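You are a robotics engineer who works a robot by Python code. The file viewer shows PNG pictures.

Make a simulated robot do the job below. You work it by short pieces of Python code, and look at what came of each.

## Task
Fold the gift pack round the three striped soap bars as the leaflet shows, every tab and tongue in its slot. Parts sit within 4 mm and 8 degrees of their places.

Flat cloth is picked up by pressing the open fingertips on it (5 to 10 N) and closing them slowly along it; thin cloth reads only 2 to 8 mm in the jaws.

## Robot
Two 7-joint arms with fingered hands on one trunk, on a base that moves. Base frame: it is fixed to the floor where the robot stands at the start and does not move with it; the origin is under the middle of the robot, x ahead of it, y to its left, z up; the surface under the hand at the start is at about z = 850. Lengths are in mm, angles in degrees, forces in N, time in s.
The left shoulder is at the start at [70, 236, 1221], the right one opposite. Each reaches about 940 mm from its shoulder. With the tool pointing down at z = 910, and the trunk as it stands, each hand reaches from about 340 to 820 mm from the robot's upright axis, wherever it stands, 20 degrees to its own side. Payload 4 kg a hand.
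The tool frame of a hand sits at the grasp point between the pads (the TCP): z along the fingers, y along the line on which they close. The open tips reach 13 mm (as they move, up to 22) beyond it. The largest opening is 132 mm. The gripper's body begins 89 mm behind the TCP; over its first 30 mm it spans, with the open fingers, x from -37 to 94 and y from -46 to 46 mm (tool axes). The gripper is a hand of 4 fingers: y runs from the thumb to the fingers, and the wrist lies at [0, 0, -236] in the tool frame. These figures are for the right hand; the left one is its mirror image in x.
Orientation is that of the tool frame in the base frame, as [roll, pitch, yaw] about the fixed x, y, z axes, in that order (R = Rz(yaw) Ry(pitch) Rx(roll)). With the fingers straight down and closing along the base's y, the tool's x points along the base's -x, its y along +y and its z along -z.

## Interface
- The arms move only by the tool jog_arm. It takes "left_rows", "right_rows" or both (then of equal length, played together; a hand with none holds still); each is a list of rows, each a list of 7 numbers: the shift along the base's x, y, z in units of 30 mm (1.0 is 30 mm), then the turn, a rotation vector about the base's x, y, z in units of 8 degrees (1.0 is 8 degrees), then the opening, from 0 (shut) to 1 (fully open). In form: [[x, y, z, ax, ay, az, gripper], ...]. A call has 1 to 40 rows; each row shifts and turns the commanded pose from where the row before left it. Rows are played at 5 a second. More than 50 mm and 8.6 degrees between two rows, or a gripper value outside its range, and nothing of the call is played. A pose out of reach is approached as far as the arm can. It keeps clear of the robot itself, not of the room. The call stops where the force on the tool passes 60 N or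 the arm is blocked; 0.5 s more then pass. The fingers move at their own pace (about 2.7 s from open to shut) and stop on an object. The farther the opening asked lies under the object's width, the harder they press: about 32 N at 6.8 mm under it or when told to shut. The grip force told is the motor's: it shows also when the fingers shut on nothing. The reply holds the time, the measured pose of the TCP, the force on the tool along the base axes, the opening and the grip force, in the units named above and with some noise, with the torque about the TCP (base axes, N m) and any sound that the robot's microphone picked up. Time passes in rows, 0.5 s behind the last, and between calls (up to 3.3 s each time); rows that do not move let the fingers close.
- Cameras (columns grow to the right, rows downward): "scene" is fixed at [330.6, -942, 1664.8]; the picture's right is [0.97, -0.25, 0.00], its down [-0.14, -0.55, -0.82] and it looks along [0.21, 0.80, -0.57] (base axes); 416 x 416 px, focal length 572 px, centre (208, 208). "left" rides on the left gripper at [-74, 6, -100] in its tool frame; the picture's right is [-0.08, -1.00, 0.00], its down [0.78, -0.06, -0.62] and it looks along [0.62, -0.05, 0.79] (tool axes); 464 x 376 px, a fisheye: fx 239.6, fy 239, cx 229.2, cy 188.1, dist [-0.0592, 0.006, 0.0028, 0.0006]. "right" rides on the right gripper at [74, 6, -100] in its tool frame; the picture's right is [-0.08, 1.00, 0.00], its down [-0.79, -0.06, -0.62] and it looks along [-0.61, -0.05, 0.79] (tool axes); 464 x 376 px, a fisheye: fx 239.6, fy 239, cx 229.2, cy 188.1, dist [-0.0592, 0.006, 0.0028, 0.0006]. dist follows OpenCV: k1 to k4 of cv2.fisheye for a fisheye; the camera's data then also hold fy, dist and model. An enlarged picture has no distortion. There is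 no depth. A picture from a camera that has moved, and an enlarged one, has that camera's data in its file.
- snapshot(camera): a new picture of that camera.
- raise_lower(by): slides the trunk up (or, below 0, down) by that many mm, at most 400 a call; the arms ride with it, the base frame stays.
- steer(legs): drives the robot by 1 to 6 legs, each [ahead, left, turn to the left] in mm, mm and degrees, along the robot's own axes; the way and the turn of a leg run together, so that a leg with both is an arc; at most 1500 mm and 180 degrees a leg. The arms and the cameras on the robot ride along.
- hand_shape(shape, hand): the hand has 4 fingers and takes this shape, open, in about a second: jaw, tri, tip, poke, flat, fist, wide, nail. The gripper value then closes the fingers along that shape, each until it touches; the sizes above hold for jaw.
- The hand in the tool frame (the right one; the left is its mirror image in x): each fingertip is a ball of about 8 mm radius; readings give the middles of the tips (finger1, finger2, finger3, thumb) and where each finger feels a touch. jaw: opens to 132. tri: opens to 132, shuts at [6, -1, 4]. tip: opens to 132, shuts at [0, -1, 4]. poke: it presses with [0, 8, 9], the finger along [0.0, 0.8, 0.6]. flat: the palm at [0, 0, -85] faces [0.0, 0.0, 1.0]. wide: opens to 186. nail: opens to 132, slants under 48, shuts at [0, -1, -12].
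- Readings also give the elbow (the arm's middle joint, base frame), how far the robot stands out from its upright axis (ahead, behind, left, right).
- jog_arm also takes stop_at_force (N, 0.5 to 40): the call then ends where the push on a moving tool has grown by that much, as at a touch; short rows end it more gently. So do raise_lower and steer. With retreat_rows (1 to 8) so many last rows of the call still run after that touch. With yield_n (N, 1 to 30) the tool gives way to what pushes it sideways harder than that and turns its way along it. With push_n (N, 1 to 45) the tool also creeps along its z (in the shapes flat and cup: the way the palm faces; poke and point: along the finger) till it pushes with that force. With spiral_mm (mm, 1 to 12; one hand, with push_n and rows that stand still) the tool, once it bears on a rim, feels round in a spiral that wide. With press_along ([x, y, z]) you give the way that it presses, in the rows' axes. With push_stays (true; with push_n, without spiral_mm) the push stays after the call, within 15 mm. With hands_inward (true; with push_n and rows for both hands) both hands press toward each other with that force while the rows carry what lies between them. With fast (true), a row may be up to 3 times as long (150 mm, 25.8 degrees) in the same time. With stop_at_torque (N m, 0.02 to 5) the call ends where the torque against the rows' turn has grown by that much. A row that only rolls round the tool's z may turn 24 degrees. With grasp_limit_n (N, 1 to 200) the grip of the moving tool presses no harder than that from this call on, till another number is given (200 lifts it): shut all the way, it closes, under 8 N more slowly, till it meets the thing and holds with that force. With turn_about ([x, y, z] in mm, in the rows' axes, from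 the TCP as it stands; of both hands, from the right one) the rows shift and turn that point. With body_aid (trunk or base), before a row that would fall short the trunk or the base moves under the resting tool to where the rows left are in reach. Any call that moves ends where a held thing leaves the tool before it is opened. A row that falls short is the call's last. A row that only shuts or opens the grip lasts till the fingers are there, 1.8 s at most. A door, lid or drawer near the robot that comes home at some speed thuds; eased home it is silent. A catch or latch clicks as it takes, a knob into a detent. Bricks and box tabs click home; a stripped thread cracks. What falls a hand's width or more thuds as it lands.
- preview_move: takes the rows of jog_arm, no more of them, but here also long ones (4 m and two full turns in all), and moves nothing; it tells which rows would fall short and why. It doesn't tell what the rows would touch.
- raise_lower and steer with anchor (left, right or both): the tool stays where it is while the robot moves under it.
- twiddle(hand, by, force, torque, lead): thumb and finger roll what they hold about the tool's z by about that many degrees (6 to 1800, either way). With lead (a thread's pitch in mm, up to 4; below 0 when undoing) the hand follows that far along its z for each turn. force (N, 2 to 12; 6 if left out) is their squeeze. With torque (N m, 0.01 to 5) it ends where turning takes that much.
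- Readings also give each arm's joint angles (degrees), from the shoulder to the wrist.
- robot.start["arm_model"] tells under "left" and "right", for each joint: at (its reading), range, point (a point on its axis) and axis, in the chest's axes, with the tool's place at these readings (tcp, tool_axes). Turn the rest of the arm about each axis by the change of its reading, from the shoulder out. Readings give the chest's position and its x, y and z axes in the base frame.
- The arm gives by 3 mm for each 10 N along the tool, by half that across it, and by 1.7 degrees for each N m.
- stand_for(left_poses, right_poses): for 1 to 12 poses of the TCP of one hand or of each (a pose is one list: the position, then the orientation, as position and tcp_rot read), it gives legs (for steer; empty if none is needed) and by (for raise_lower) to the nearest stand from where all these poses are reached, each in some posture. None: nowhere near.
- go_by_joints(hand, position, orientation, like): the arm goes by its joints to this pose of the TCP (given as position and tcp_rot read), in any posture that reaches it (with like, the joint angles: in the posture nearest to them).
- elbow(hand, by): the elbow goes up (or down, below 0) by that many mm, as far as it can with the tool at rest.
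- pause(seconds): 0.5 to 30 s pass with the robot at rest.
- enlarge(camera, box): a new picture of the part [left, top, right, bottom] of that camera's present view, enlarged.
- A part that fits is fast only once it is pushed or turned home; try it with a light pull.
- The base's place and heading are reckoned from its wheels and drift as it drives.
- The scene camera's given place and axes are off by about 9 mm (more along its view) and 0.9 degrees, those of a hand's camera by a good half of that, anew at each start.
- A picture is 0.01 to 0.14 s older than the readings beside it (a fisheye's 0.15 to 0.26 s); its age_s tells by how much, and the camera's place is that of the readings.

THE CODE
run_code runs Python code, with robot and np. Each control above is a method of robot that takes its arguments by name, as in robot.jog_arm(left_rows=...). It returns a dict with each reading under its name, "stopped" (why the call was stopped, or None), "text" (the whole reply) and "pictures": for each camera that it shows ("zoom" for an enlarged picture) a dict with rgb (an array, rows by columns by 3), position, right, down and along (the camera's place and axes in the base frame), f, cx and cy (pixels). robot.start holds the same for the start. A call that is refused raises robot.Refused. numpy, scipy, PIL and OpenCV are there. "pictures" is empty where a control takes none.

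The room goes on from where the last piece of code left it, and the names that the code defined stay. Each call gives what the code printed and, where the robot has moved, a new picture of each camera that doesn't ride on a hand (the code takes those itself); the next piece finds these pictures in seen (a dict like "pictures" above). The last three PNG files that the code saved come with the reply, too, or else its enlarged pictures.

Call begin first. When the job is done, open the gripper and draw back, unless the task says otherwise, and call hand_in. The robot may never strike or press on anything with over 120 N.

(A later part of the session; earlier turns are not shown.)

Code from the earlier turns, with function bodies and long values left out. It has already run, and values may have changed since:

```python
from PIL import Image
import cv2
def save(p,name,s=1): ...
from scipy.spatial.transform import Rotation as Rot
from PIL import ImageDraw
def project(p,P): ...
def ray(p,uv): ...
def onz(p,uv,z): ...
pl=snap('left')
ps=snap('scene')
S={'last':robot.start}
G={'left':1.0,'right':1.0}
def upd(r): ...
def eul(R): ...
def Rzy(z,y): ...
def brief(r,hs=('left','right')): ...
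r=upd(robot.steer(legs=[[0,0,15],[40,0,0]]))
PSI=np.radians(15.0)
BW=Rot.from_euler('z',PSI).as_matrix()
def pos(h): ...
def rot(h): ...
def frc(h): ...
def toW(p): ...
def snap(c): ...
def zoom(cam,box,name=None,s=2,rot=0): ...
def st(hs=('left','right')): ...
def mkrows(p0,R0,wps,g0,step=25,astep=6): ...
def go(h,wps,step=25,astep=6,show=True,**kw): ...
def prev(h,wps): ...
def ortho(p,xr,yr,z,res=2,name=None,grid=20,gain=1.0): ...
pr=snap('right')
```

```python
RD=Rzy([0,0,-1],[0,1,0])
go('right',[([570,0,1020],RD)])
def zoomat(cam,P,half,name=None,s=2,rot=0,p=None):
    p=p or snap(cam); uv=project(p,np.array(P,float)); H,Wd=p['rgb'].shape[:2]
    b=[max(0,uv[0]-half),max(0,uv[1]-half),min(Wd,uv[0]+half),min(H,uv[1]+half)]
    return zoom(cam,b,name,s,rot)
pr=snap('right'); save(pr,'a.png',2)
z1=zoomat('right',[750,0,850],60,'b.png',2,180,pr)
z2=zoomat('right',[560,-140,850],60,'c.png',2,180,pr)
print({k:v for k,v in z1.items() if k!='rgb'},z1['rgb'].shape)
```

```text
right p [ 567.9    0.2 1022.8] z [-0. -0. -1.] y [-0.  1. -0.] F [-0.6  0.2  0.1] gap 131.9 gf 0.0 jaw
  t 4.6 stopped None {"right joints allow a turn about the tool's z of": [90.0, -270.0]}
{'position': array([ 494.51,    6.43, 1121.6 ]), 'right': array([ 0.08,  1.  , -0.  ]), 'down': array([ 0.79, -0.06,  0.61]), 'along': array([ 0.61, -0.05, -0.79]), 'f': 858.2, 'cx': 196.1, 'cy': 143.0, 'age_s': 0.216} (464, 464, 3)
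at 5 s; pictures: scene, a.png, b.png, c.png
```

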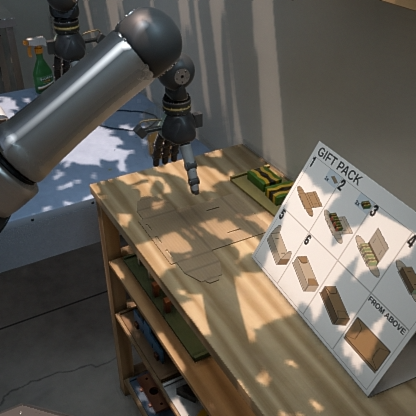

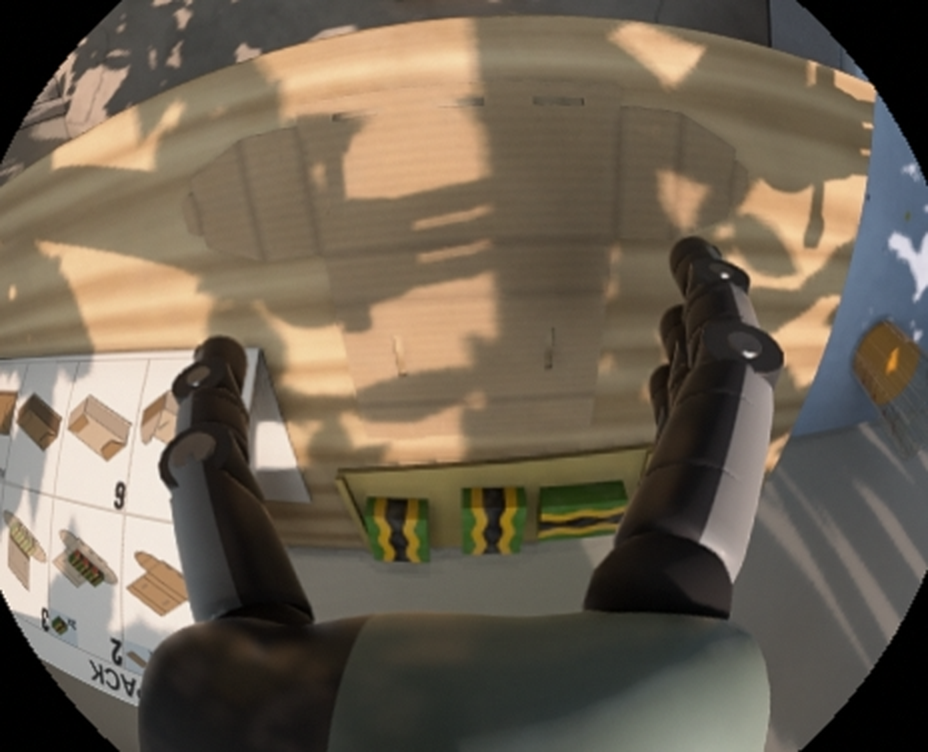

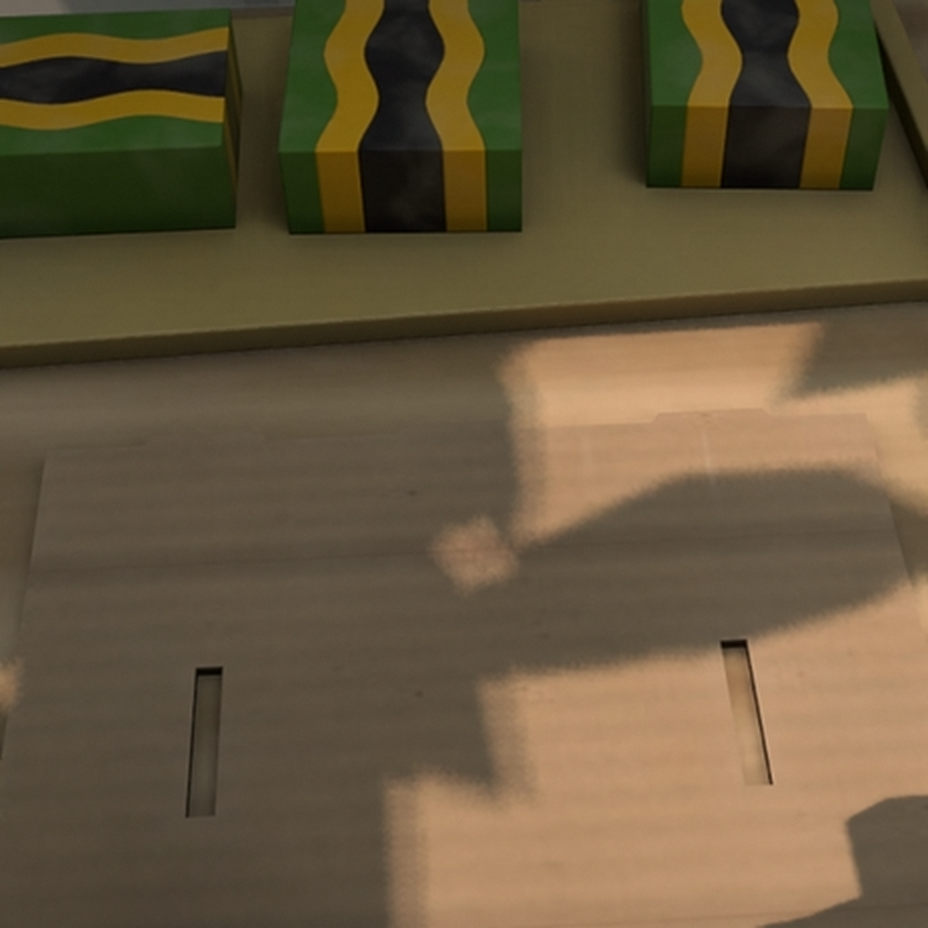

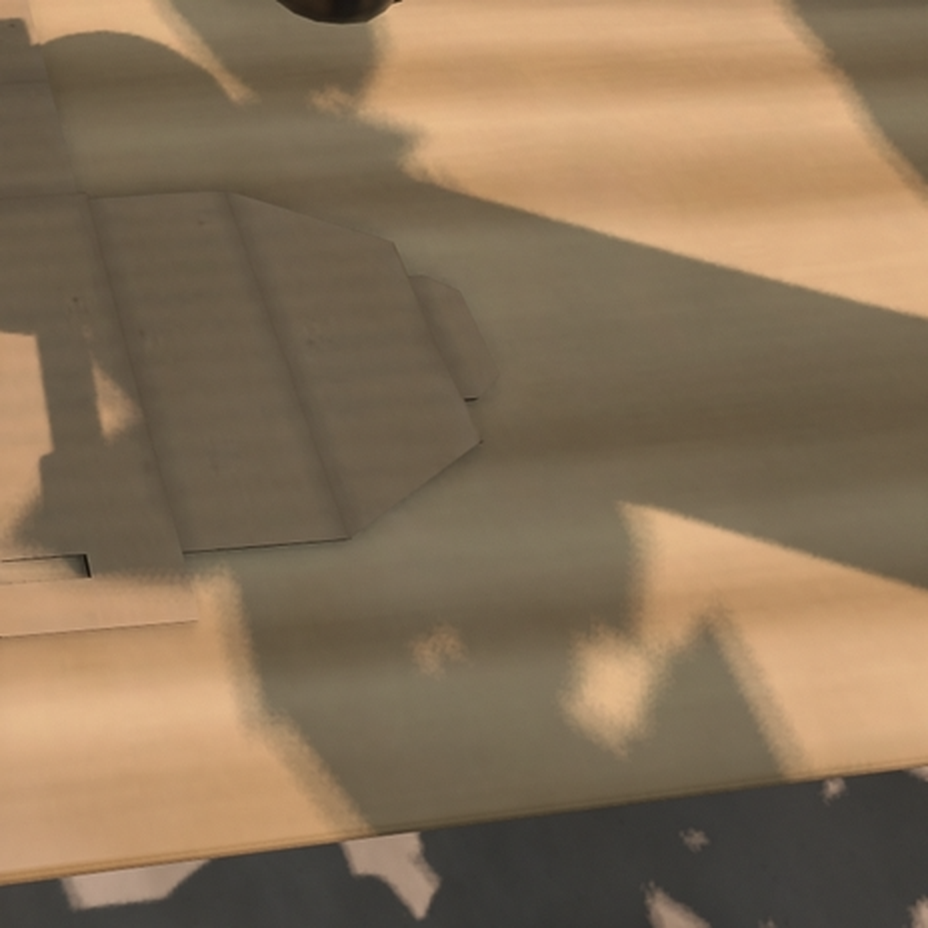

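```python
def Rz(a): return Rot.from_euler('z',a,degrees=True).as_matrix()
def Rx(a): return Rot.from_euler('x',a,degrees=True).as_matrix()
def Ry(a): return Rot.from_euler('y',a,degrees=True).as_matrix()
r=upd(robot.pause(seconds=0.5)); st(('right',))
go('right',[([570,0,1020],RD)])
go('right',[([570,0,1020],RD)])
views={'right':[],'left':[]}
def grab(h):
    r=upd(robot.pause(seconds=0.5))
    p=snap(h); zs=[]
    for b in ([60,10,240,190],[210,10,390,190],[130,120,310,300]):
        zs.append(zoom(h,b))
    views[h].append(dict(p=p,zs=zs,pos=pos(h),R=rot(h),tips=np.array(S['last'][h+'_fingertips'])))
grab('right')
for P,R in [([580,40,1020],Rz(-45)@RD),([600,-20,1000],Rz(45)@RD),([630,-30,1000],Rz(90)@RD),([680,0,1020],Rz(135)@RD),([690,10,1020],Rz(180)@RD)]:
    r=go('right',[(P,R)]); grab('right')
ims=[np.asarray(v['p']['rgb']) for v in views['right']]
Image.fromarray(np.vstack([np.hstack(ims[:3]),np.hstack(ims[3:6])]).astype(np.uint8)).save('a.png')
```

```text
right p [ 567.9    0.1 1022.9] z [-0. -0. -1.] y [-0.  1. -0.] F [ 0.6 -0.1  1. ] gap 131.9 gf 0.1 jaw
  t 5.1 stopped None {'left_mean force': [0.14, -0.21, -0.11], 'right_mean force': [-0.15, 0.2, 0.08]}
right p [ 568.4   -0.4 1020.6] z [-0. -0. -1.] y [-0.  1. -0.] F [ 0.3 -0.3  0.5] gap 131.9 gf 0.0 jaw
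  t 5.8 stopped None {"right joints allow a turn about the tool's z of": [90.0, -270.0]}
right p [ 572.1   -1.  1019.5] z [-0.    0.01 -1.  ] y [-0.    1.    0.01] F [-0.1  0.4 -0.3] gap 131.9 gf 0.1 jaw
  t 6.3 stopped None {"right joints allow a turn about the tool's z of": [90.0, -270.0]}
right p [ 576.5   40.6 1019.7] z [-0.   -0.01 -1.  ] y [ 0.71  0.71 -0.01] F [-0.2 -0.6 -0.4] gap 131.9 gf 0.1 jaw
  t 8.8 stopped None {"right joints allow a turn about the tool's z of": [50.0, -320.0]}
right p [ 602.9  -19.6 1000.4] z [-0.01  0.   -1.  ] y [-0.7   0.71  0.01] F [-0.3 -1.3  0.2] gap 131.9 gf 0.0 jaw
  t 12.8 stopped None {"right joints allow a turn about the tool's z of": [140.0, -220.0]}
right p [ 630.   -29.2 1001. ] z [-0. -0. -1.] y [-1. -0.  0.] F [-0.4  0.4  1.3] gap 131.9 gf 0.1 jaw
  t 15.2 stopped None {"right joints allow a turn about the tool's z of": [190.0, -170.0]}
right p [ 678.5   -1.1 1017.9] z [-0.01  0.   -1.  ] y [-0.71 -0.7   0.  ] F [-0.2  0.4 -0.1] gap 131.9 gf 0.1 jaw
  t 17.8 stopped None {"right joints allow a turn about the tool's z of": [250.0, -120.0]}
right p [ 690.7   10.1 1018.4] z [-0.  0. -1.] y [ 0. -1. -0.] F [ 0.4 -0.8 -0.4] gap 131.9 gf 0.1 jaw
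  t 20.4 stopped None {"right joints allow a turn about the tool's z of": [300.0, -70.0]}
at 21 s; pictures: scene, a.png
```

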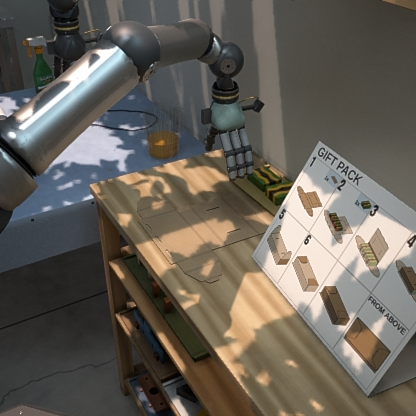

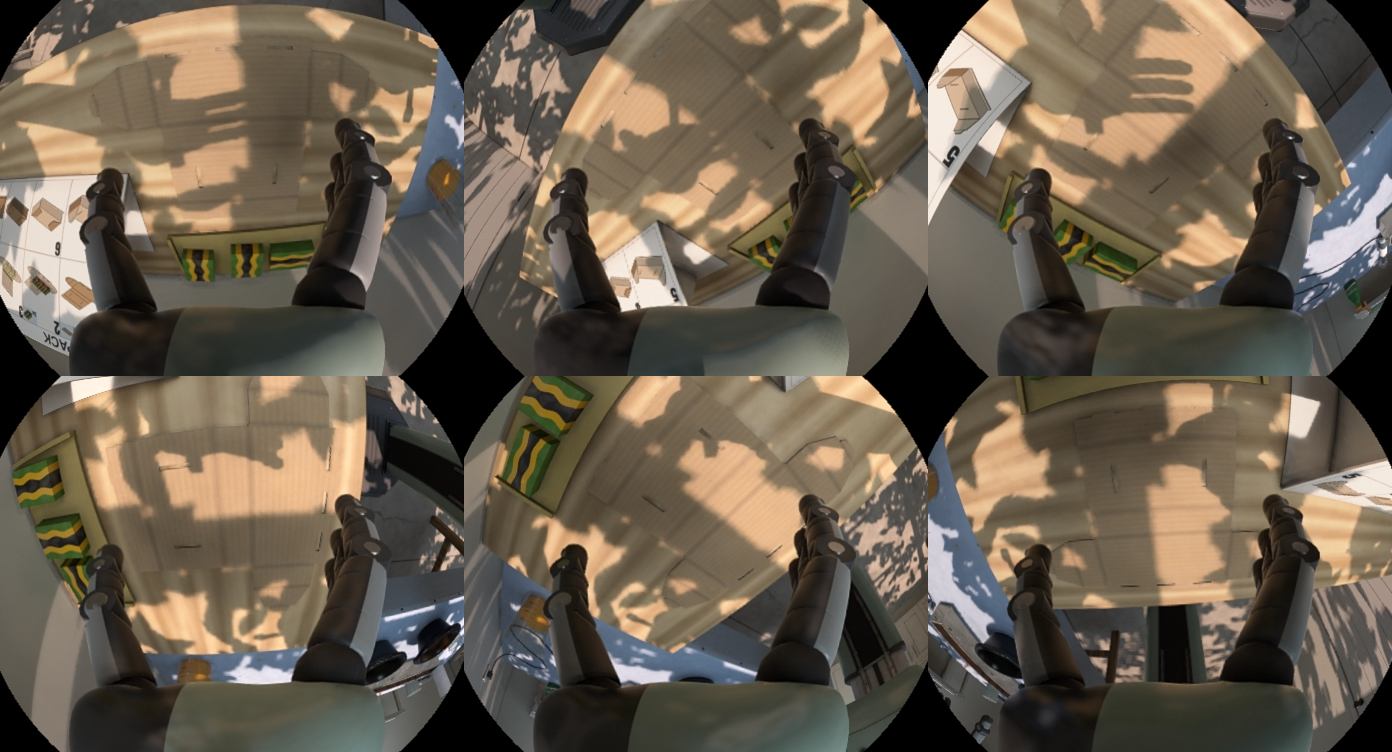

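```python
slots0=[(690,54),(690,-52),(516,59),(516,2),(516,-53)]
def crops(vs,pts,half=25,res=5,z=852):
    rowsI=[]
    for v in vs:
        row=[]
        for (x,y) in pts:
            I=np.asarray(ortho([v['p']]+v['zs'],(x-half,x+half),(y-half,y+half),z,res,None,0)).astype(float)
            I=I[:2*half*res,:2*half*res]
            I=np.clip(I*150/np.percentile(I,70),0,255)
            I[0,:]=255;I[:,0]=255
            row.append(I)
        rowsI.append(np.hstack(row))
    return np.vstack(rowsI).astype(np.uint8)
Image.fromarray(crops(views['right'][:3],slots0)).save('a.png')
Image.fromarray(crops(views['right'][3:],slots0)).save('b.png')
```

```text
at 21 s; pictures: a.png, b.png
```

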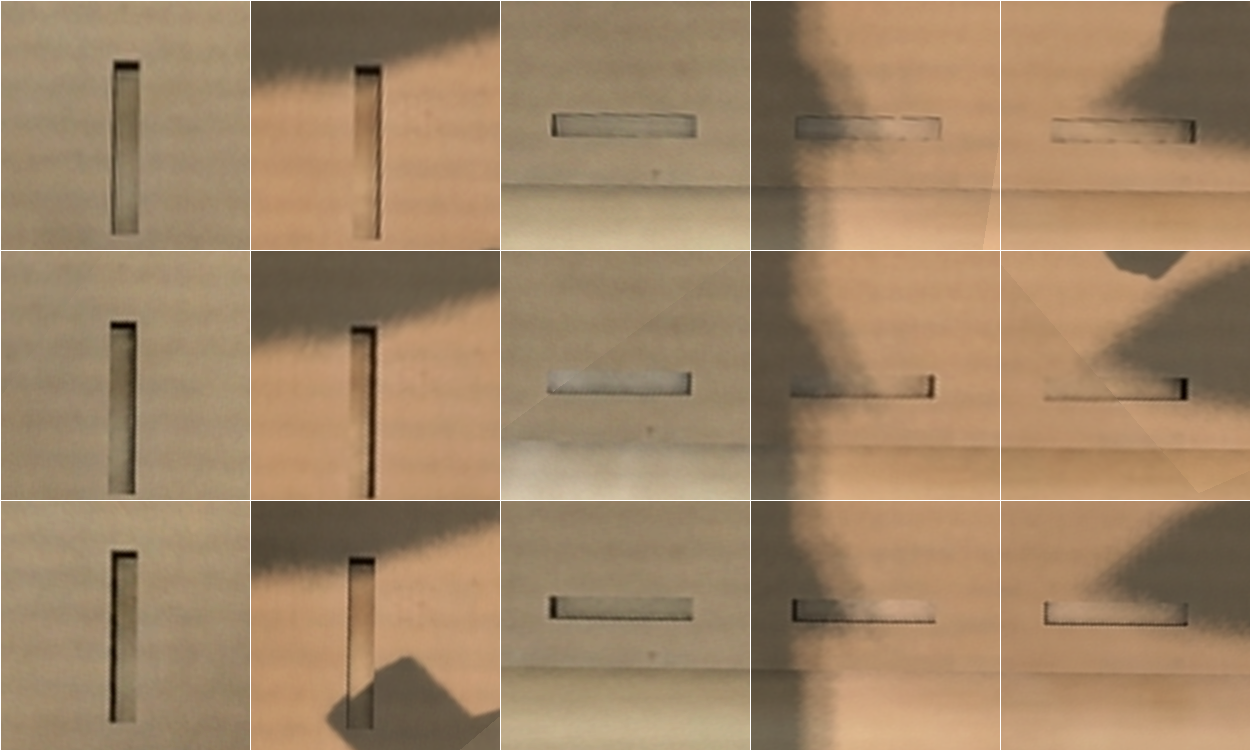

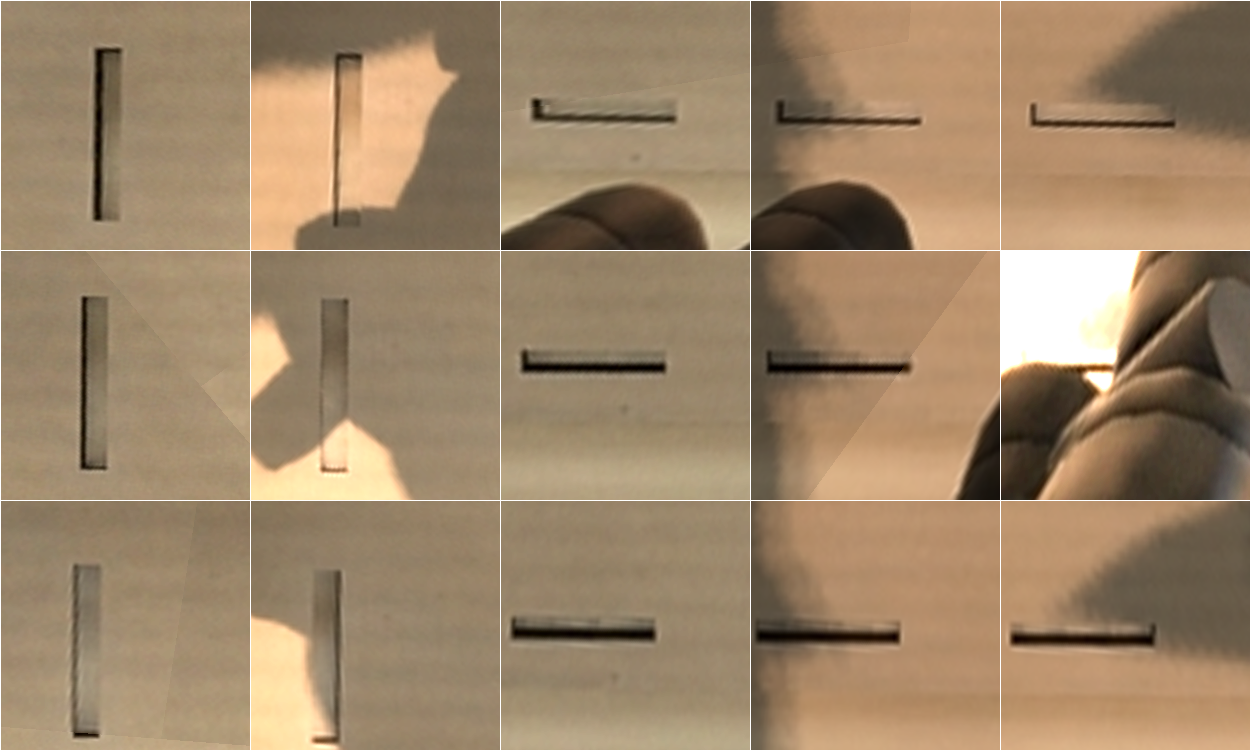

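```python
from scipy.optimize import least_squares
obs={'right':[
[(125.5,148),(117.5,152.5),(124.5,125),(118.5,127.5),(123.5,130.5)],
[(122.5,157.5),(113.5,162),(119,132.5),(112.5,136),(116,138.5)],
[(123.5,136.5),(111.5,142.5),(121.5,107.5),(114.5,110.5),(115.5,113)],
[(107.5,134),(98.5,139.5),(104,109.5),(99,112),(103,115)],
[(94,132.5),(84.5,134.5),(94,110.5),(89,111.5),None],
[(86,150.5),(76.5,156.5),(84,127.5),(78,130.5),(83,133.5)]]}
def corr(p,c):
    A=np.stack([p['right'],p['down'],p['along']],1)
    U,_,Vt=np.linalg.svd(A); A=U@Vt
    q=dict(p); q['position']=p['position']+A@c[:3]
    A2=A@Rot.from_rotvec(c[3:6],degrees=True).as_matrix()
    q['right'],q['down'],q['along']=A2[:,0],A2[:,1],A2[:,2]
    return q
def fitcam(h,ZT,fixed=None):
    O=[]
    for v,o in zip(views[h],obs[h]):
        for j,t in enumerate(o):
            if t is None: continue
            P=np.array([slots0[j][0]+25-t[1]/5,slots0[j][1]+25-t[0]/5,852])
            O.append((v['p'],project(v['p'],P),j))
    def res(x):
        Ps=x[6:].reshape(5,2) if fixed is None else fixed
        return np.concatenate([onz(corr(p,x[:6]),uv,ZT)[:2]-Ps[j] for p,uv,j in O]+[x[:3]/5*.5,x[3:6]/.5*.5])
    s=least_squares(res,np.r_[np.zeros(6),np.array(slots0,float).ravel()])
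    print(s.x[:6],s.x[6:].reshape(5,2),'rms',np.sqrt(np.mean(s.fun[:-6]**2))); print(s.fun[:-6].reshape(-1,2).T)
    return s.x
xr_=fitcam('right',852)
for v in views['right']:
    print(v['R'].T@(v['p']['position']-v['pos']), v['R'].T@v['p']['along'])
```

```text
[ 4.03  0.4   2.04  0.23 -0.04 -0.06] [[684.79  57.15]
 [683.92 -46.13]
 [517.12  62.41]
 [516.6    7.04]
 [515.92 -48.2 ]] rms 0.4789136082308009
[[-0.13 -0.05 -0.45 -0.4  -0.29  0.69  0.56  0.59  0.45  0.66 -0.32 -0.4   0.54  0.46  0.65 -0.82 -0.9  -0.87 -0.92 -0.91  0.77  1.24  0.42  0.66 -0.19 -0.46
  -0.24 -0.25 -0.1 ]
 [ 0.09 -0.2   0.08 -0.05 -0.53 -0.25 -0.25  0.03  0.03 -0.04 -0.63 -0.04 -0.39 -0.18  0.21 -0.05 -0.06  0.19  0.13  0.04  0.23  0.11 -0.4  -0.5   0.61  0.45
   0.5   0.56  0.31]]
[ 74.69   5.88 -99.3 ] [-0.61 -0.05  0.79]
[ 72.48   5.72 -98.18] [-0.62 -0.05  0.79]
[ 73.76   5.58 -99.02] [-0.61 -0.05  0.79]
[ 74.22   6.22 -99.7 ] [-0.61 -0.05  0.79]
[ 75.14   5.77 -99.68] [-0.62 -0.05  0.79]
[  72.28    4.28 -100.6 ] [-0.61 -0.05  0.79]
at 21 s; pictures: none, as the robot has not moved
```

```python
CAL={'right':xr_[:6],'left':np.zeros(6),'scene':np.zeros(6)}
_snap0=lambda c: toW(robot.snapshot(camera=c)['pictures'][c])
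def snap(c): return corr(_snap0(c),CAL[c])
def zoom(cam,box,name=None,s=2,rot=0,gain=1):
    r=robot.enlarge(camera=cam,box=[float(b) for b in box]); p=r['pictures']['zoom']
    im=Image.fromarray(np.clip(np.asarray(p['rgb'])*float(gain),0,255).astype(np.uint8))
    if rot: im=im.rotate(rot,expand=True)
    im=im.resize((int(im.width*s),int(im.height*s)),Image.LANCZOS)
    if name: im.save(name)
    return corr(toW(p),CAL[cam])
def zoomat(cam,P,half,name=None,s=2,rot=0,p=None,gain=1):
    p=p or snap(cam); uv=project(p,np.array(P,float)); H,Wd=p['rgb'].shape[:2]
    b=[max(0,uv[0]-half),max(0,uv[1]-half),min(Wd,uv[0]+half),min(H,uv[1]+half)]
    return zoom(cam,b,name,s,rot,gain)
def grip(h,g,n=3,**kw):
    G[h]=g
    return upd(robot.jog_arm(**{h+'_rows':[[0,0,0,0,0,0,g]]*n},**kw))
go('right',[([640,0,1020],Rz(90)@RD)])
r=upd(robot.hand_shape(shape='nail',hand='right')); print(r['text'])
ims=[];ims2=[]
for g in [1,.6,.4,.35,.25,.15,.07,0]:
    r=grip('right',g); print(g,r['right_finger_gap'],r['right_fingertips'],r['right_gripper_force'])
    if g in(.6,.35,.15,0):
        ims.append(zoomat('scene',pos('right')+[0,0,35],36)['rgb'])
        ims2.append(zoomat('right',pos('right')+[0,0,20],90)['rgb'])
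def tile(ims,name,n=2,gain=1,s=1):
    ims=[np.clip(np.asarray(i)*float(gain),0,255).astype(np.uint8) for i in ims]
    h=max(i.shape[0] for i in ims); w=max(i.shape[1] for i in ims)
    R_=(len(ims)+n-1)//n; o=np.zeros((R_*h,n*w,3),np.uint8)
    for k,i in enumerate(ims): o[(k//n)*h:(k//n)*h+i.shape[0],(k%n)*w:(k%n)*w+i.shape[1]]=i
    I=Image.fromarray(o)
    if s!=1: I=I.resize((int(I.width*s),int(I.height*s)),Image.LANCZOS)
    I.save(name)
tile(ims,'a.png',gain=1.5,s=1.2); tile(ims2,'b.png',gain=1.5)
```

```text
right p [ 639.     0.1 1021.8] z [ 0.01  0.   -1.  ] y [-1.   -0.   -0.01] F [ 0.7  0.2 -0.3] gap 131.9 gf 0.1 jaw
  t 24.7 stopped None {"right joints allow a turn about the tool's z of": [200.0, -170.0]}
t: 25.6
left_position: [348.8, 476.2, 1107.4]
left_tcp_rot: [-179.8, -0.1, -164.8]
left_force: [-0.1, 0.0, -0.4]
left_moment: [0.01, 0.01, -0.02]
left_finger_gap: 131.9
left_gripper_force: 0.1
left_shape: jaw
left_fingertips: [[-22.4, 74.6, 5.4], [-0.5, 74.0, 5.2], [23.4, 73.9, 5.4], [-0.3, -76.7, 4.6]]
left_joint angles: [-9.0, 135.9, 17.8, 119.9, -66.7, 40.1, -130.2]
left_elbow: [53.4, 501.5, 1469.3]
right_position: [617.1, 165.4, 1021.8]
right_tcp_rot: [-179.8, 0.0, -74.8]
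right_force: [0.0, 0.5, 0.0]
right_moment: [0.02, -0.02, 0.02]
right_finger_gap: 132.0
right_gripper_force: 0.1
right_shape: nail
right_fingertips: [[22.8, 101.6, -10.3], [0.8, 74.0, 5.4], [-22.8, 100.9, -10.5], [0.6, -76.2, 3.9]]
right_joint angles: [118.4, -0.5, -119.4, 69.9, -71.9, 36.2, -21.3]
right_elbow: [462.1, -89.8, 1372.2]
trunk travel left (down, up): [-700.0, 240.0]
robot x, y, heading: [35.4, 11.6, 15.2]
stands out: [687.0, 288.0, 557.0, 302.0]
chest position: [42.4, 13.1, 1222.0]
chest axes: [[0.9658, 0.2591, -0.0034], [-0.2591, 0.9658, -0.0015], [0.0029, 0.0023, 1.0]]
1 131.9 [[22.9, 102.6, -11.8], [0.8, 74.0, 5.4], [-22.0, 102.6, -12.2], [0.6, -76.2, 3.9]] 0.1
0.6 79.3 [[22.7, 103.1, -12.3], [-0.2, 48.2, 4.9], [-22.4, 103.0, -12.1], [0.0, -50.4, 4.0]] 0.1
0.4 53.0 [[23.5, 100.9, -10.8], [-0.2, 34.1, -7.6], [-23.0, 101.1, -11.1], [-0.2, -35.8, -8.8]] 0.0
0.35 47.5 [[22.8, 100.7, -9.2], [0.7, 31.5, -9.8], [-22.8, 100.1, -10.1], [0.2, -32.4, -12.2]] 0.1
0.25 31.0 [[22.5, 102.0, -11.6], [0.1, 24.2, -10.6], [-23.4, 102.5, -11.8], [0.4, -26.2, -13.5]] 0.0
0.15 19.0 [[23.5, 101.6, -11.3], [0.7, 18.2, -10.2], [-22.7, 101.3, -11.8], [0.4, -18.7, -12.6]] 0.1
0.07 8.8 [[23.2, 98.6, -8.8], [-0.2, 12.2, -11.7], [-22.3, 99.9, -9.0], [-0.3, -13.7, -13.0]] 0.0
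0 0.0 [[23.3, 91.3, -3.3], [0.2, 4.3, -10.8], [-22.4, 90.7, -3.0], [0.0, -6.7, -13.3]] 32.1
at 38 s; pictures: scene, a.png, b.png
```

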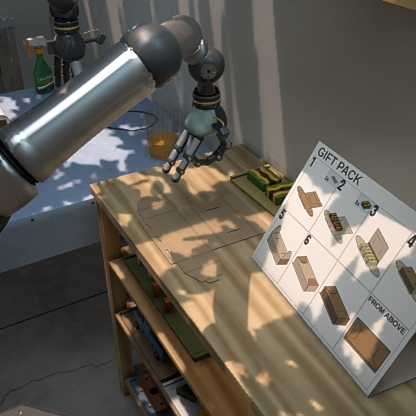

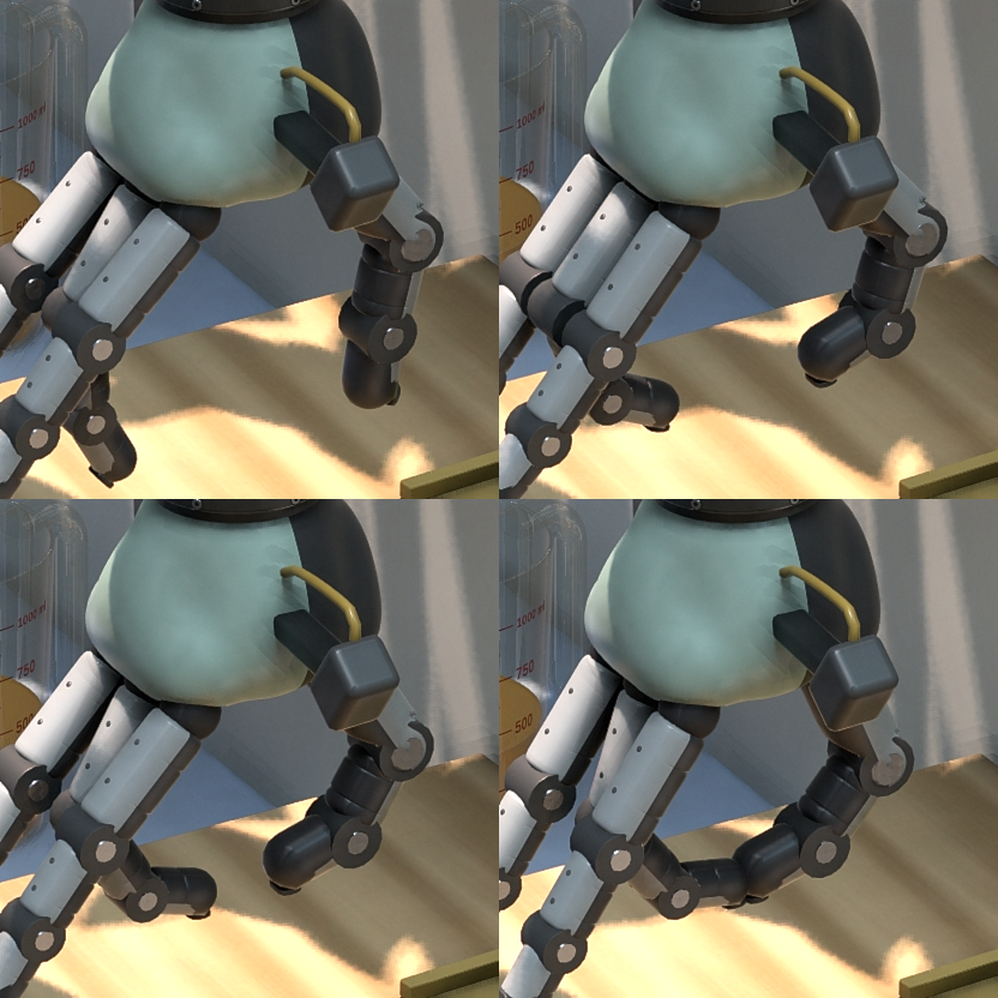

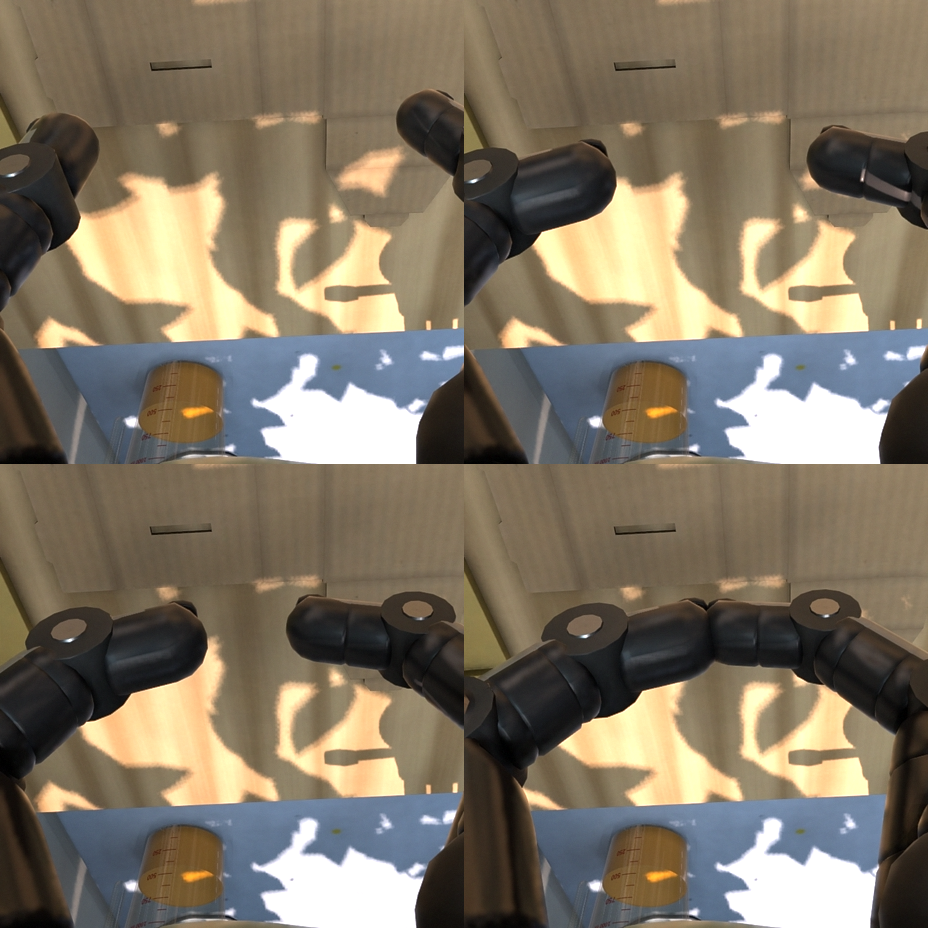

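```python
grip('right',1)
upd(robot.hand_shape(shape='jaw',hand='right'))
go('right',[([700,10,1010],RD),([770,10,1000],RD)])
upd(robot.pause(seconds=.5))
pA=snap('right'); zA=[zoomat('right',[880,v,865],55,p=pA) for v in (100,-85,10)]
save(pA,'a.png',2)
ortho([pA]+zA,(790,960),(-150,170),883,3,'b.png',20,1.5)
ortho([pA]+zA,(790,960),(-150,170),853,3,'c.png',20,1.5)
```

```text
right p [ 717.4   13.1 1008.7] z [-0. -0. -1.] y [ 0.  1. -0.] F [ 0.1 -0.3  0.7] gap 131.7 gf 0.1 jaw
  t 44.6 stopped None {'right hand out of reach, approached as far as the arm can': 'row 17 (row 17: joint 3 at its end (1 is at the shoulder); short by 8.0 mm and 0.0 degrees)', "right joints allow a turn about the tool's z of": [120.0, -240.0]}
at 45 s; pictures: scene, a.png, b.png, c.png
```

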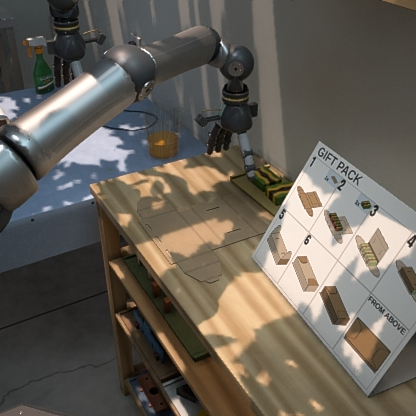

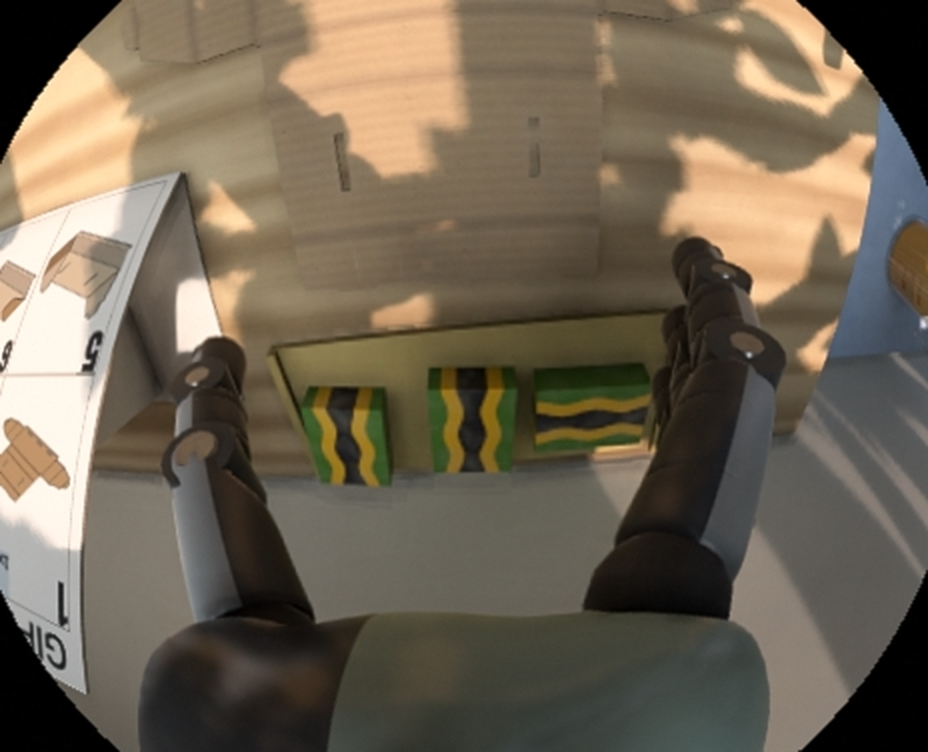

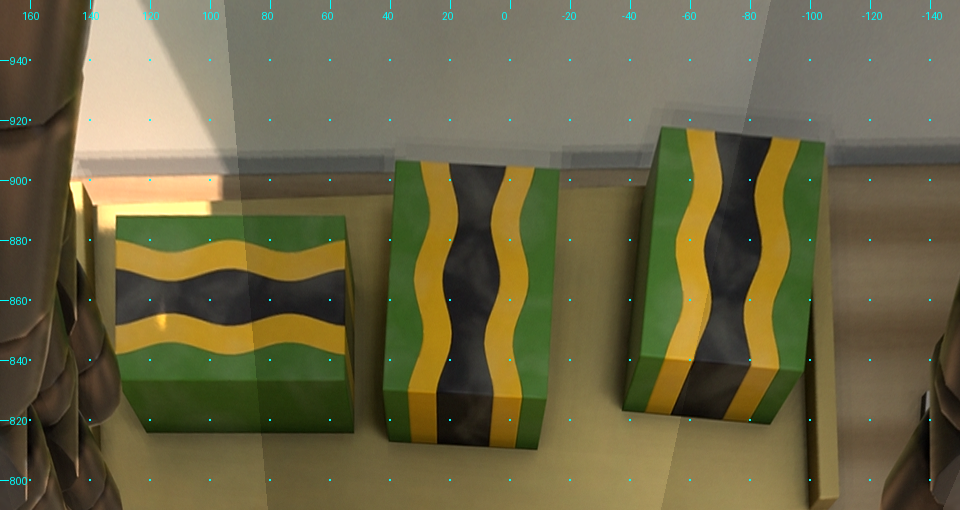

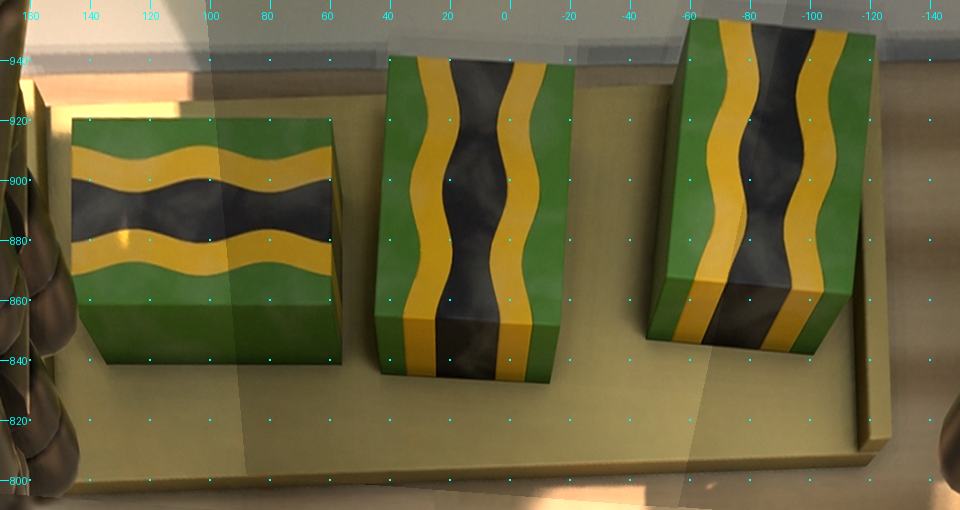

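```python
AM=robot.start['arm_model']
def chest():
    A=np.array(S['last']['chest axes'],float).T
    U,_,Vt=np.linalg.svd(A); A=U@Vt
    return BW.T@np.array(S['last']['chest position'],float), BW.T@A
def fk(h,q,ch=None,full=False):
    m=AM[h]; c,A=ch or chest()
    R=np.eye(3); t=np.zeros(3); pts=[]; axs=[]
    for i in range(7):
        p=np.array(m['point'][i]); a=np.array(m['axis'][i]); a=a/np.linalg.norm(a)
        pts.append(c+A@(R@p+t)); axs.append(A@R@a)
        th=np.radians(q[i]-m['at'][i]); K=np.array([[0,-a[2],a[1]],[a[2],0,-a[0]],[-a[1],a[0],0]])
        Ri=np.eye(3)+np.sin(th)*K+(1-np.cos(th))*K@K
        t=R@(p-Ri@p)+t; R=R@Ri
    P=c+A@(R@np.array(m['tcp'])+t); Rt=A@R@np.array(m['tool_axes']).T
    return (P,Rt,np.array(pts),np.array(axs)) if full else (P,Rt)
def qnow(h): return np.array(S['last'][h+'_joint angles'],float)
for h in('left','right'):
    P,Rt=fk(h,qnow(h)); print(h,qnow(h),P-pos(h),Rot.from_matrix(Rt@rot(h).T).as_rotvec(degrees=True))
def ik(h,P,R,q0,ch=None,it=60,center=0.0):
    lo,hi=np.array(AM[h]['range']).T; q=np.clip(np.array(q0,float),lo,hi); ch=ch or chest()
    for k in range(it):
        p,Rt,pts,axs=fk(h,q,ch,True)
        e=np.r_[(P-p)/300,Rot.from_matrix(R@Rt.T).as_rotvec()]
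        J=np.vstack([np.cross(axs,p-pts).T/300,axs.T])
        Ji=J.T@np.linalg.inv(J@J.T+1e-4*np.eye(6))
        dq=Ji@e
        if center and k<it-6:
            m=np.minimum(q-lo,hi-q); g=np.where(q-lo<hi-q,1,-1)*np.exp(-m/20)
            dq+=center*(np.eye(7)-Ji@J)@g
        mx=np.abs(dq).max()
        if mx>.4: dq*=.4/mx
        q=np.clip(q+np.degrees(dq),lo,hi)
        if not center and np.linalg.norm(e)<2e-4: break
    p,Rt,pts,axs=fk(h,q,ch,True)
    err=np.linalg.norm(P-p)+np.degrees(np.linalg.norm(Rot.from_matrix(R@Rt.T).as_rotvec()))*3
    return q,err,np.minimum(q-lo,hi-q).min(),pts
def sols(h,P,R,ch=None,n=30,show=True):
    lo,hi=np.array(AM[h]['range']).T; out=[]; rng=np.random.default_rng(0)
    for i in range(n):
        q,err,m,pts=ik(h,np.array(P,float),R,lo+(hi-lo)*rng.random(7),ch,70,.3)
        if err<1 and not any(np.abs(q-o[0]).max()<15 for o in out): out.append((q,m,pts[3]))
    out.sort(key=lambda o:-o[1])
    if show:
        for o in out: print('  ',o[0].round(0),'margin %.0f'%o[1],'elbow',o[2].round(0))
    return out
print(chest())
for P,R in [([875,-75,875],RD),([875,-75,875],Ry(-15)@RD),([560,0,870],RD),([560,0,870],Rz(90)@RD),([560,0,870],Rz(-90)@RD)]:
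    print(P); sols('right',P,R)
```

```text
left [  -9.   135.9   17.8  119.9  -66.8   40.2 -130.2] [-2.17 -1.49  2.49] [ 0.16 -0.08 -0.14]
right [ 110.9  -18.9 -144.9   34.6  -66.1   61.1   57.3] [-2.63 -2.32  3.02] [ 0.17 -0.34 -0.06]
(array([  44.55,    2.04, 1221.9 ]), array([[ 1., -0.,  0.],
       [ 0.,  1.,  0.],
       [-0., -0.,  1.]]))
[875, -75, 875]
[875, -75, 875]
[560, 0, 870]
   [ 105.    5. -119.   90.  -63.   15.   84.] margin 21 elbow [ 451. -240. 1297.]
[560, 0, 870]
   [ 105.    5. -119.   90.  -63.   15.   -6.] margin 21 elbow [ 451. -239. 1298.]
[560, 0, 870]
   [  97.    8. -107.   87.  -74.    8.  169.] margin 3 elbow [ 457. -254. 1257.]
at 45 s; pictures: none, as the robot has not moved
```

```python
Q0={'right':np.array([105,5,-119,90,-63,15,0.]),'left':None}
print(sols('left',[560,100,870],Rz(180)@RD))
def marg(h,P,R,du,dz,q0=None):
    c,A=chest(); ch=(c+[du,0,dz],A)
    q,err,m,pts=ik(h,np.array(P,float),R,Q0[h] if q0 is None else q0,ch,80,.3)
    return (m if err<1 else -err),q,pts
for du in (0,50,80):
  for dz in (0,-80,-160):
    print(du,dz,[round(marg('right',P,R,du,dz)[0]) for P,R in [([875,-75,875],RD),([875,-75,875],Ry(-15)@RD),([870,10,875],Ry(-15)@RD),([870,10,875],Ry(-25)@RD),([860,95,875],Ry(-15)@RD),([860,95,875],Ry(-25)@RD),([560,60,870],Rz(90)@RD),([560,-60,870],Rz(90)@RD),([500,0,870],Rz(90)@RD),([760,0,870],Rz(90)@RD)]])
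print(Ry(-15)@RD)
save(snap('left'),'a.png',2)
```

```text
[ 106.   20. -120.   99.  -64.   11.   77.] margin 20 elbow [ 438.  330. 1298.]
[(array([ 105.84,   20.2 , -119.85,   98.99,  -63.9 ,   10.97,   77.41]), np.float64(20.101278476252887), array([ 437.62,  330.44, 1298.45]))]
0 0 [-313, -307, -332, -287, -296, -262, 19, 21, 22, -198]
0 -80 [-303, -331, -328, -215, -273, -271, 19, 21, 23, -171]
0 -160 [-297, -329, -312, -207, -260, -263, 19, 20, 23, -185]
50 0 [-305, -18, -198, 9, -269, -104, 21, 22, 23, 8]
50 -80 [-297, 1, -151, 11, -262, -57, 21, 22, 24, 8]
50 -160 [-285, -44, -166, 9, -224, -49, 22, 21, 24, 1]
80 0 [-251, 20, 3, 19, -168, -21, 21, 22, 24, 16]
80 -80 [-229, 20, 6, 19, -106, 1, 22, 22, 23, 16]
80 -160 [-243, 15, 0, 17, -120, -2, 23, 22, 23, 13]
[[-0.97  0.    0.26]
 [ 0.    1.    0.  ]
 [-0.26  0.   -0.97]]
at 45 s; pictures: a.png
```

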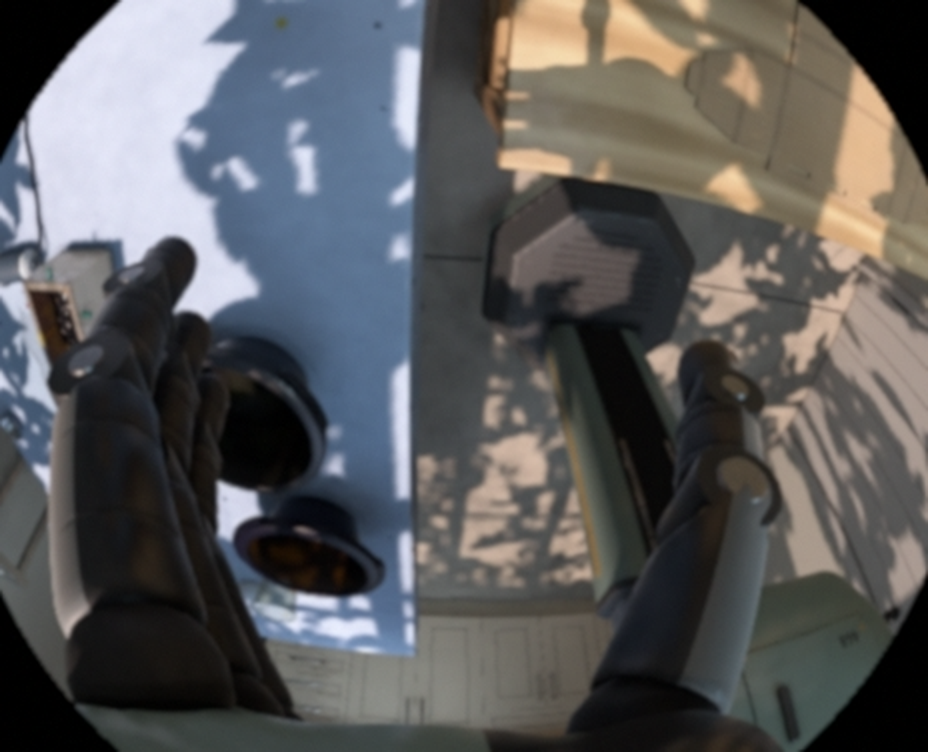

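```python
def cv_(v): return [corr(q,CAL['right']) for q in [v['p']]+v['zs']]
def stack(vs,xr,yr,z,res):
    ims=[np.asarray(ortho(cv_(v),xr,yr,z,res,None,0)).astype(float) for v in vs]
    return ims
def hp(im,s=10):
    g=np.log(im.mean(2)+5); return g-cv2.GaussianBlur(g,(0,0),s)
def withgrid(arr,xr,yr,res,name,grid=20):
    I=Image.fromarray(np.clip(arr,0,255).astype(np.uint8)).convert('RGB'); D=ImageDraw.Draw(I)
    for x in range(int(np.ceil(xr[0]/grid))*grid,int(xr[1]),grid):
        v=(xr[1]-x)*res; D.line([0,v,8,v],fill=(255,0,0)); D.text((10,v-5),str(x),fill=(255,0,0))
    for y in range(int(np.ceil(yr[0]/grid))*grid,int(yr[1]),grid):
        u=(yr[1]-y)*res; D.line([u,0,u,8],fill=(255,0,0)); D.text((u-8,10),str(y),fill=(255,0,0))
    I.save(name)
xr=(490,790);yr=(-195,205)
ims=stack(views['right'],xr,yr,852,3)
H=np.median([hp(i,8) for i in ims],0)
withgrid(128+H*1500,xr,yr,3,'a.png')
```

```text
at 45 s; pictures: a.png
```

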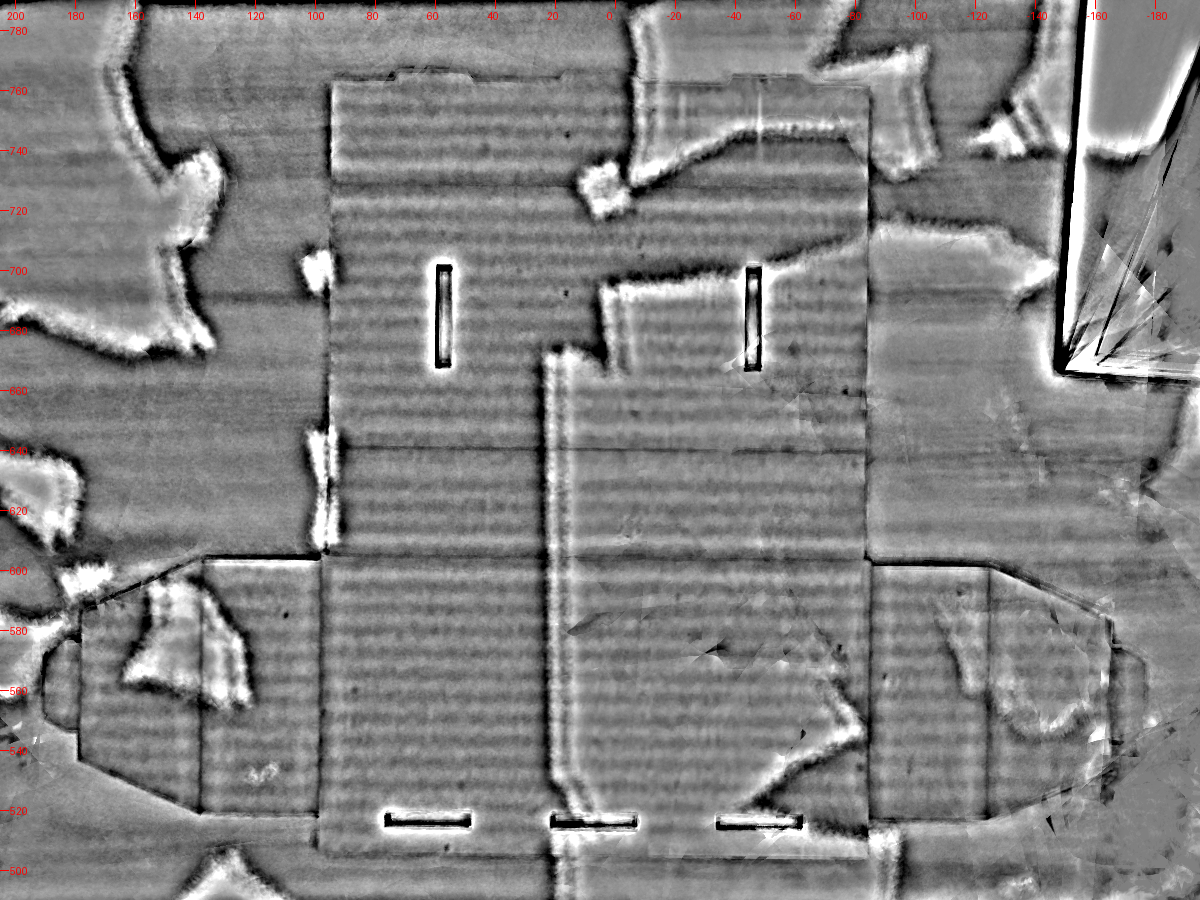

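```python
R1=Ry(-20)@RD
go('right',[([600,0,1060],RD),([540,-150,1080],RD),([560,-350,1080],R1)])
upd(robot.pause(seconds=.5))
pL=snap('right'); save(pL,'a.png',2)
```

```text
right p [ 556.3 -351.8 1080.8] z [ 0.34  0.   -0.94] y [0.   1.   0.01] F [ 1.   0.5 -0.4] gap 131.7 gf 0.1 jaw
  t 50.7 stopped None {"right joints allow a turn about the tool's z of": [120.0, -220.0]}
at 51 s; pictures: scene, a.png
```

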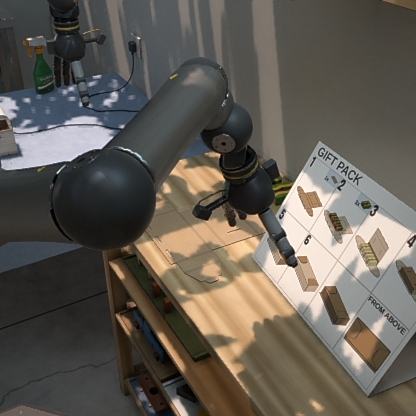

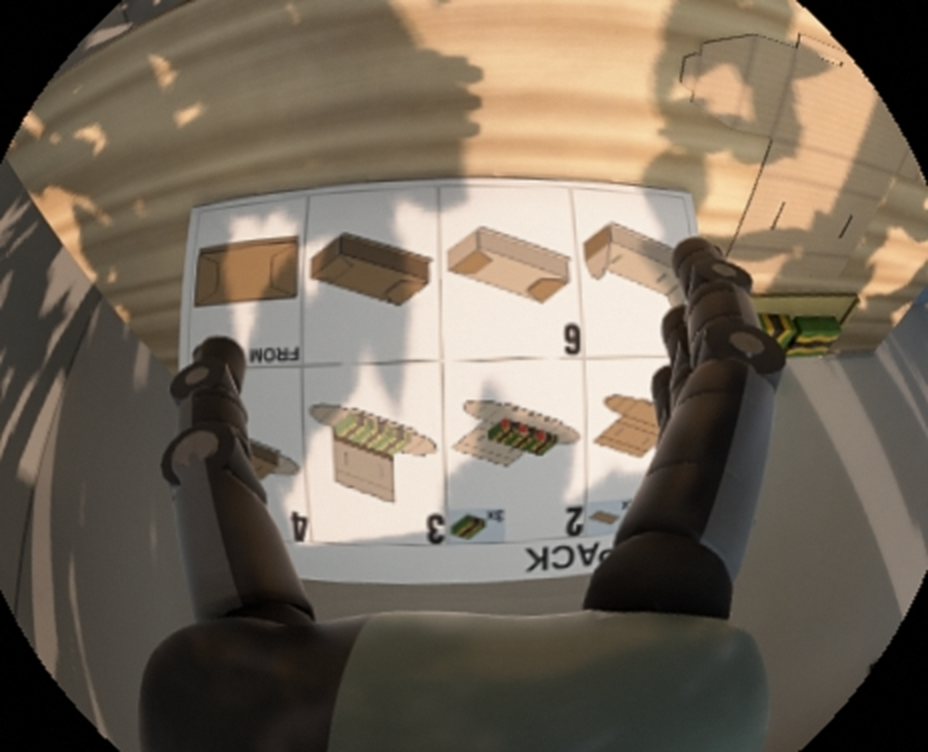

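```python
z3=zoom('right',[152,188,222,258],'a.png',2.6,180)
z2=zoom('right',[222,182,292,252],'b.png',2.6,180)
z6=zoom('right',[220,98,290,168],'c.png',2.6,180)
```

```text
at 51 s; pictures: a.png, b.png, c.png
```

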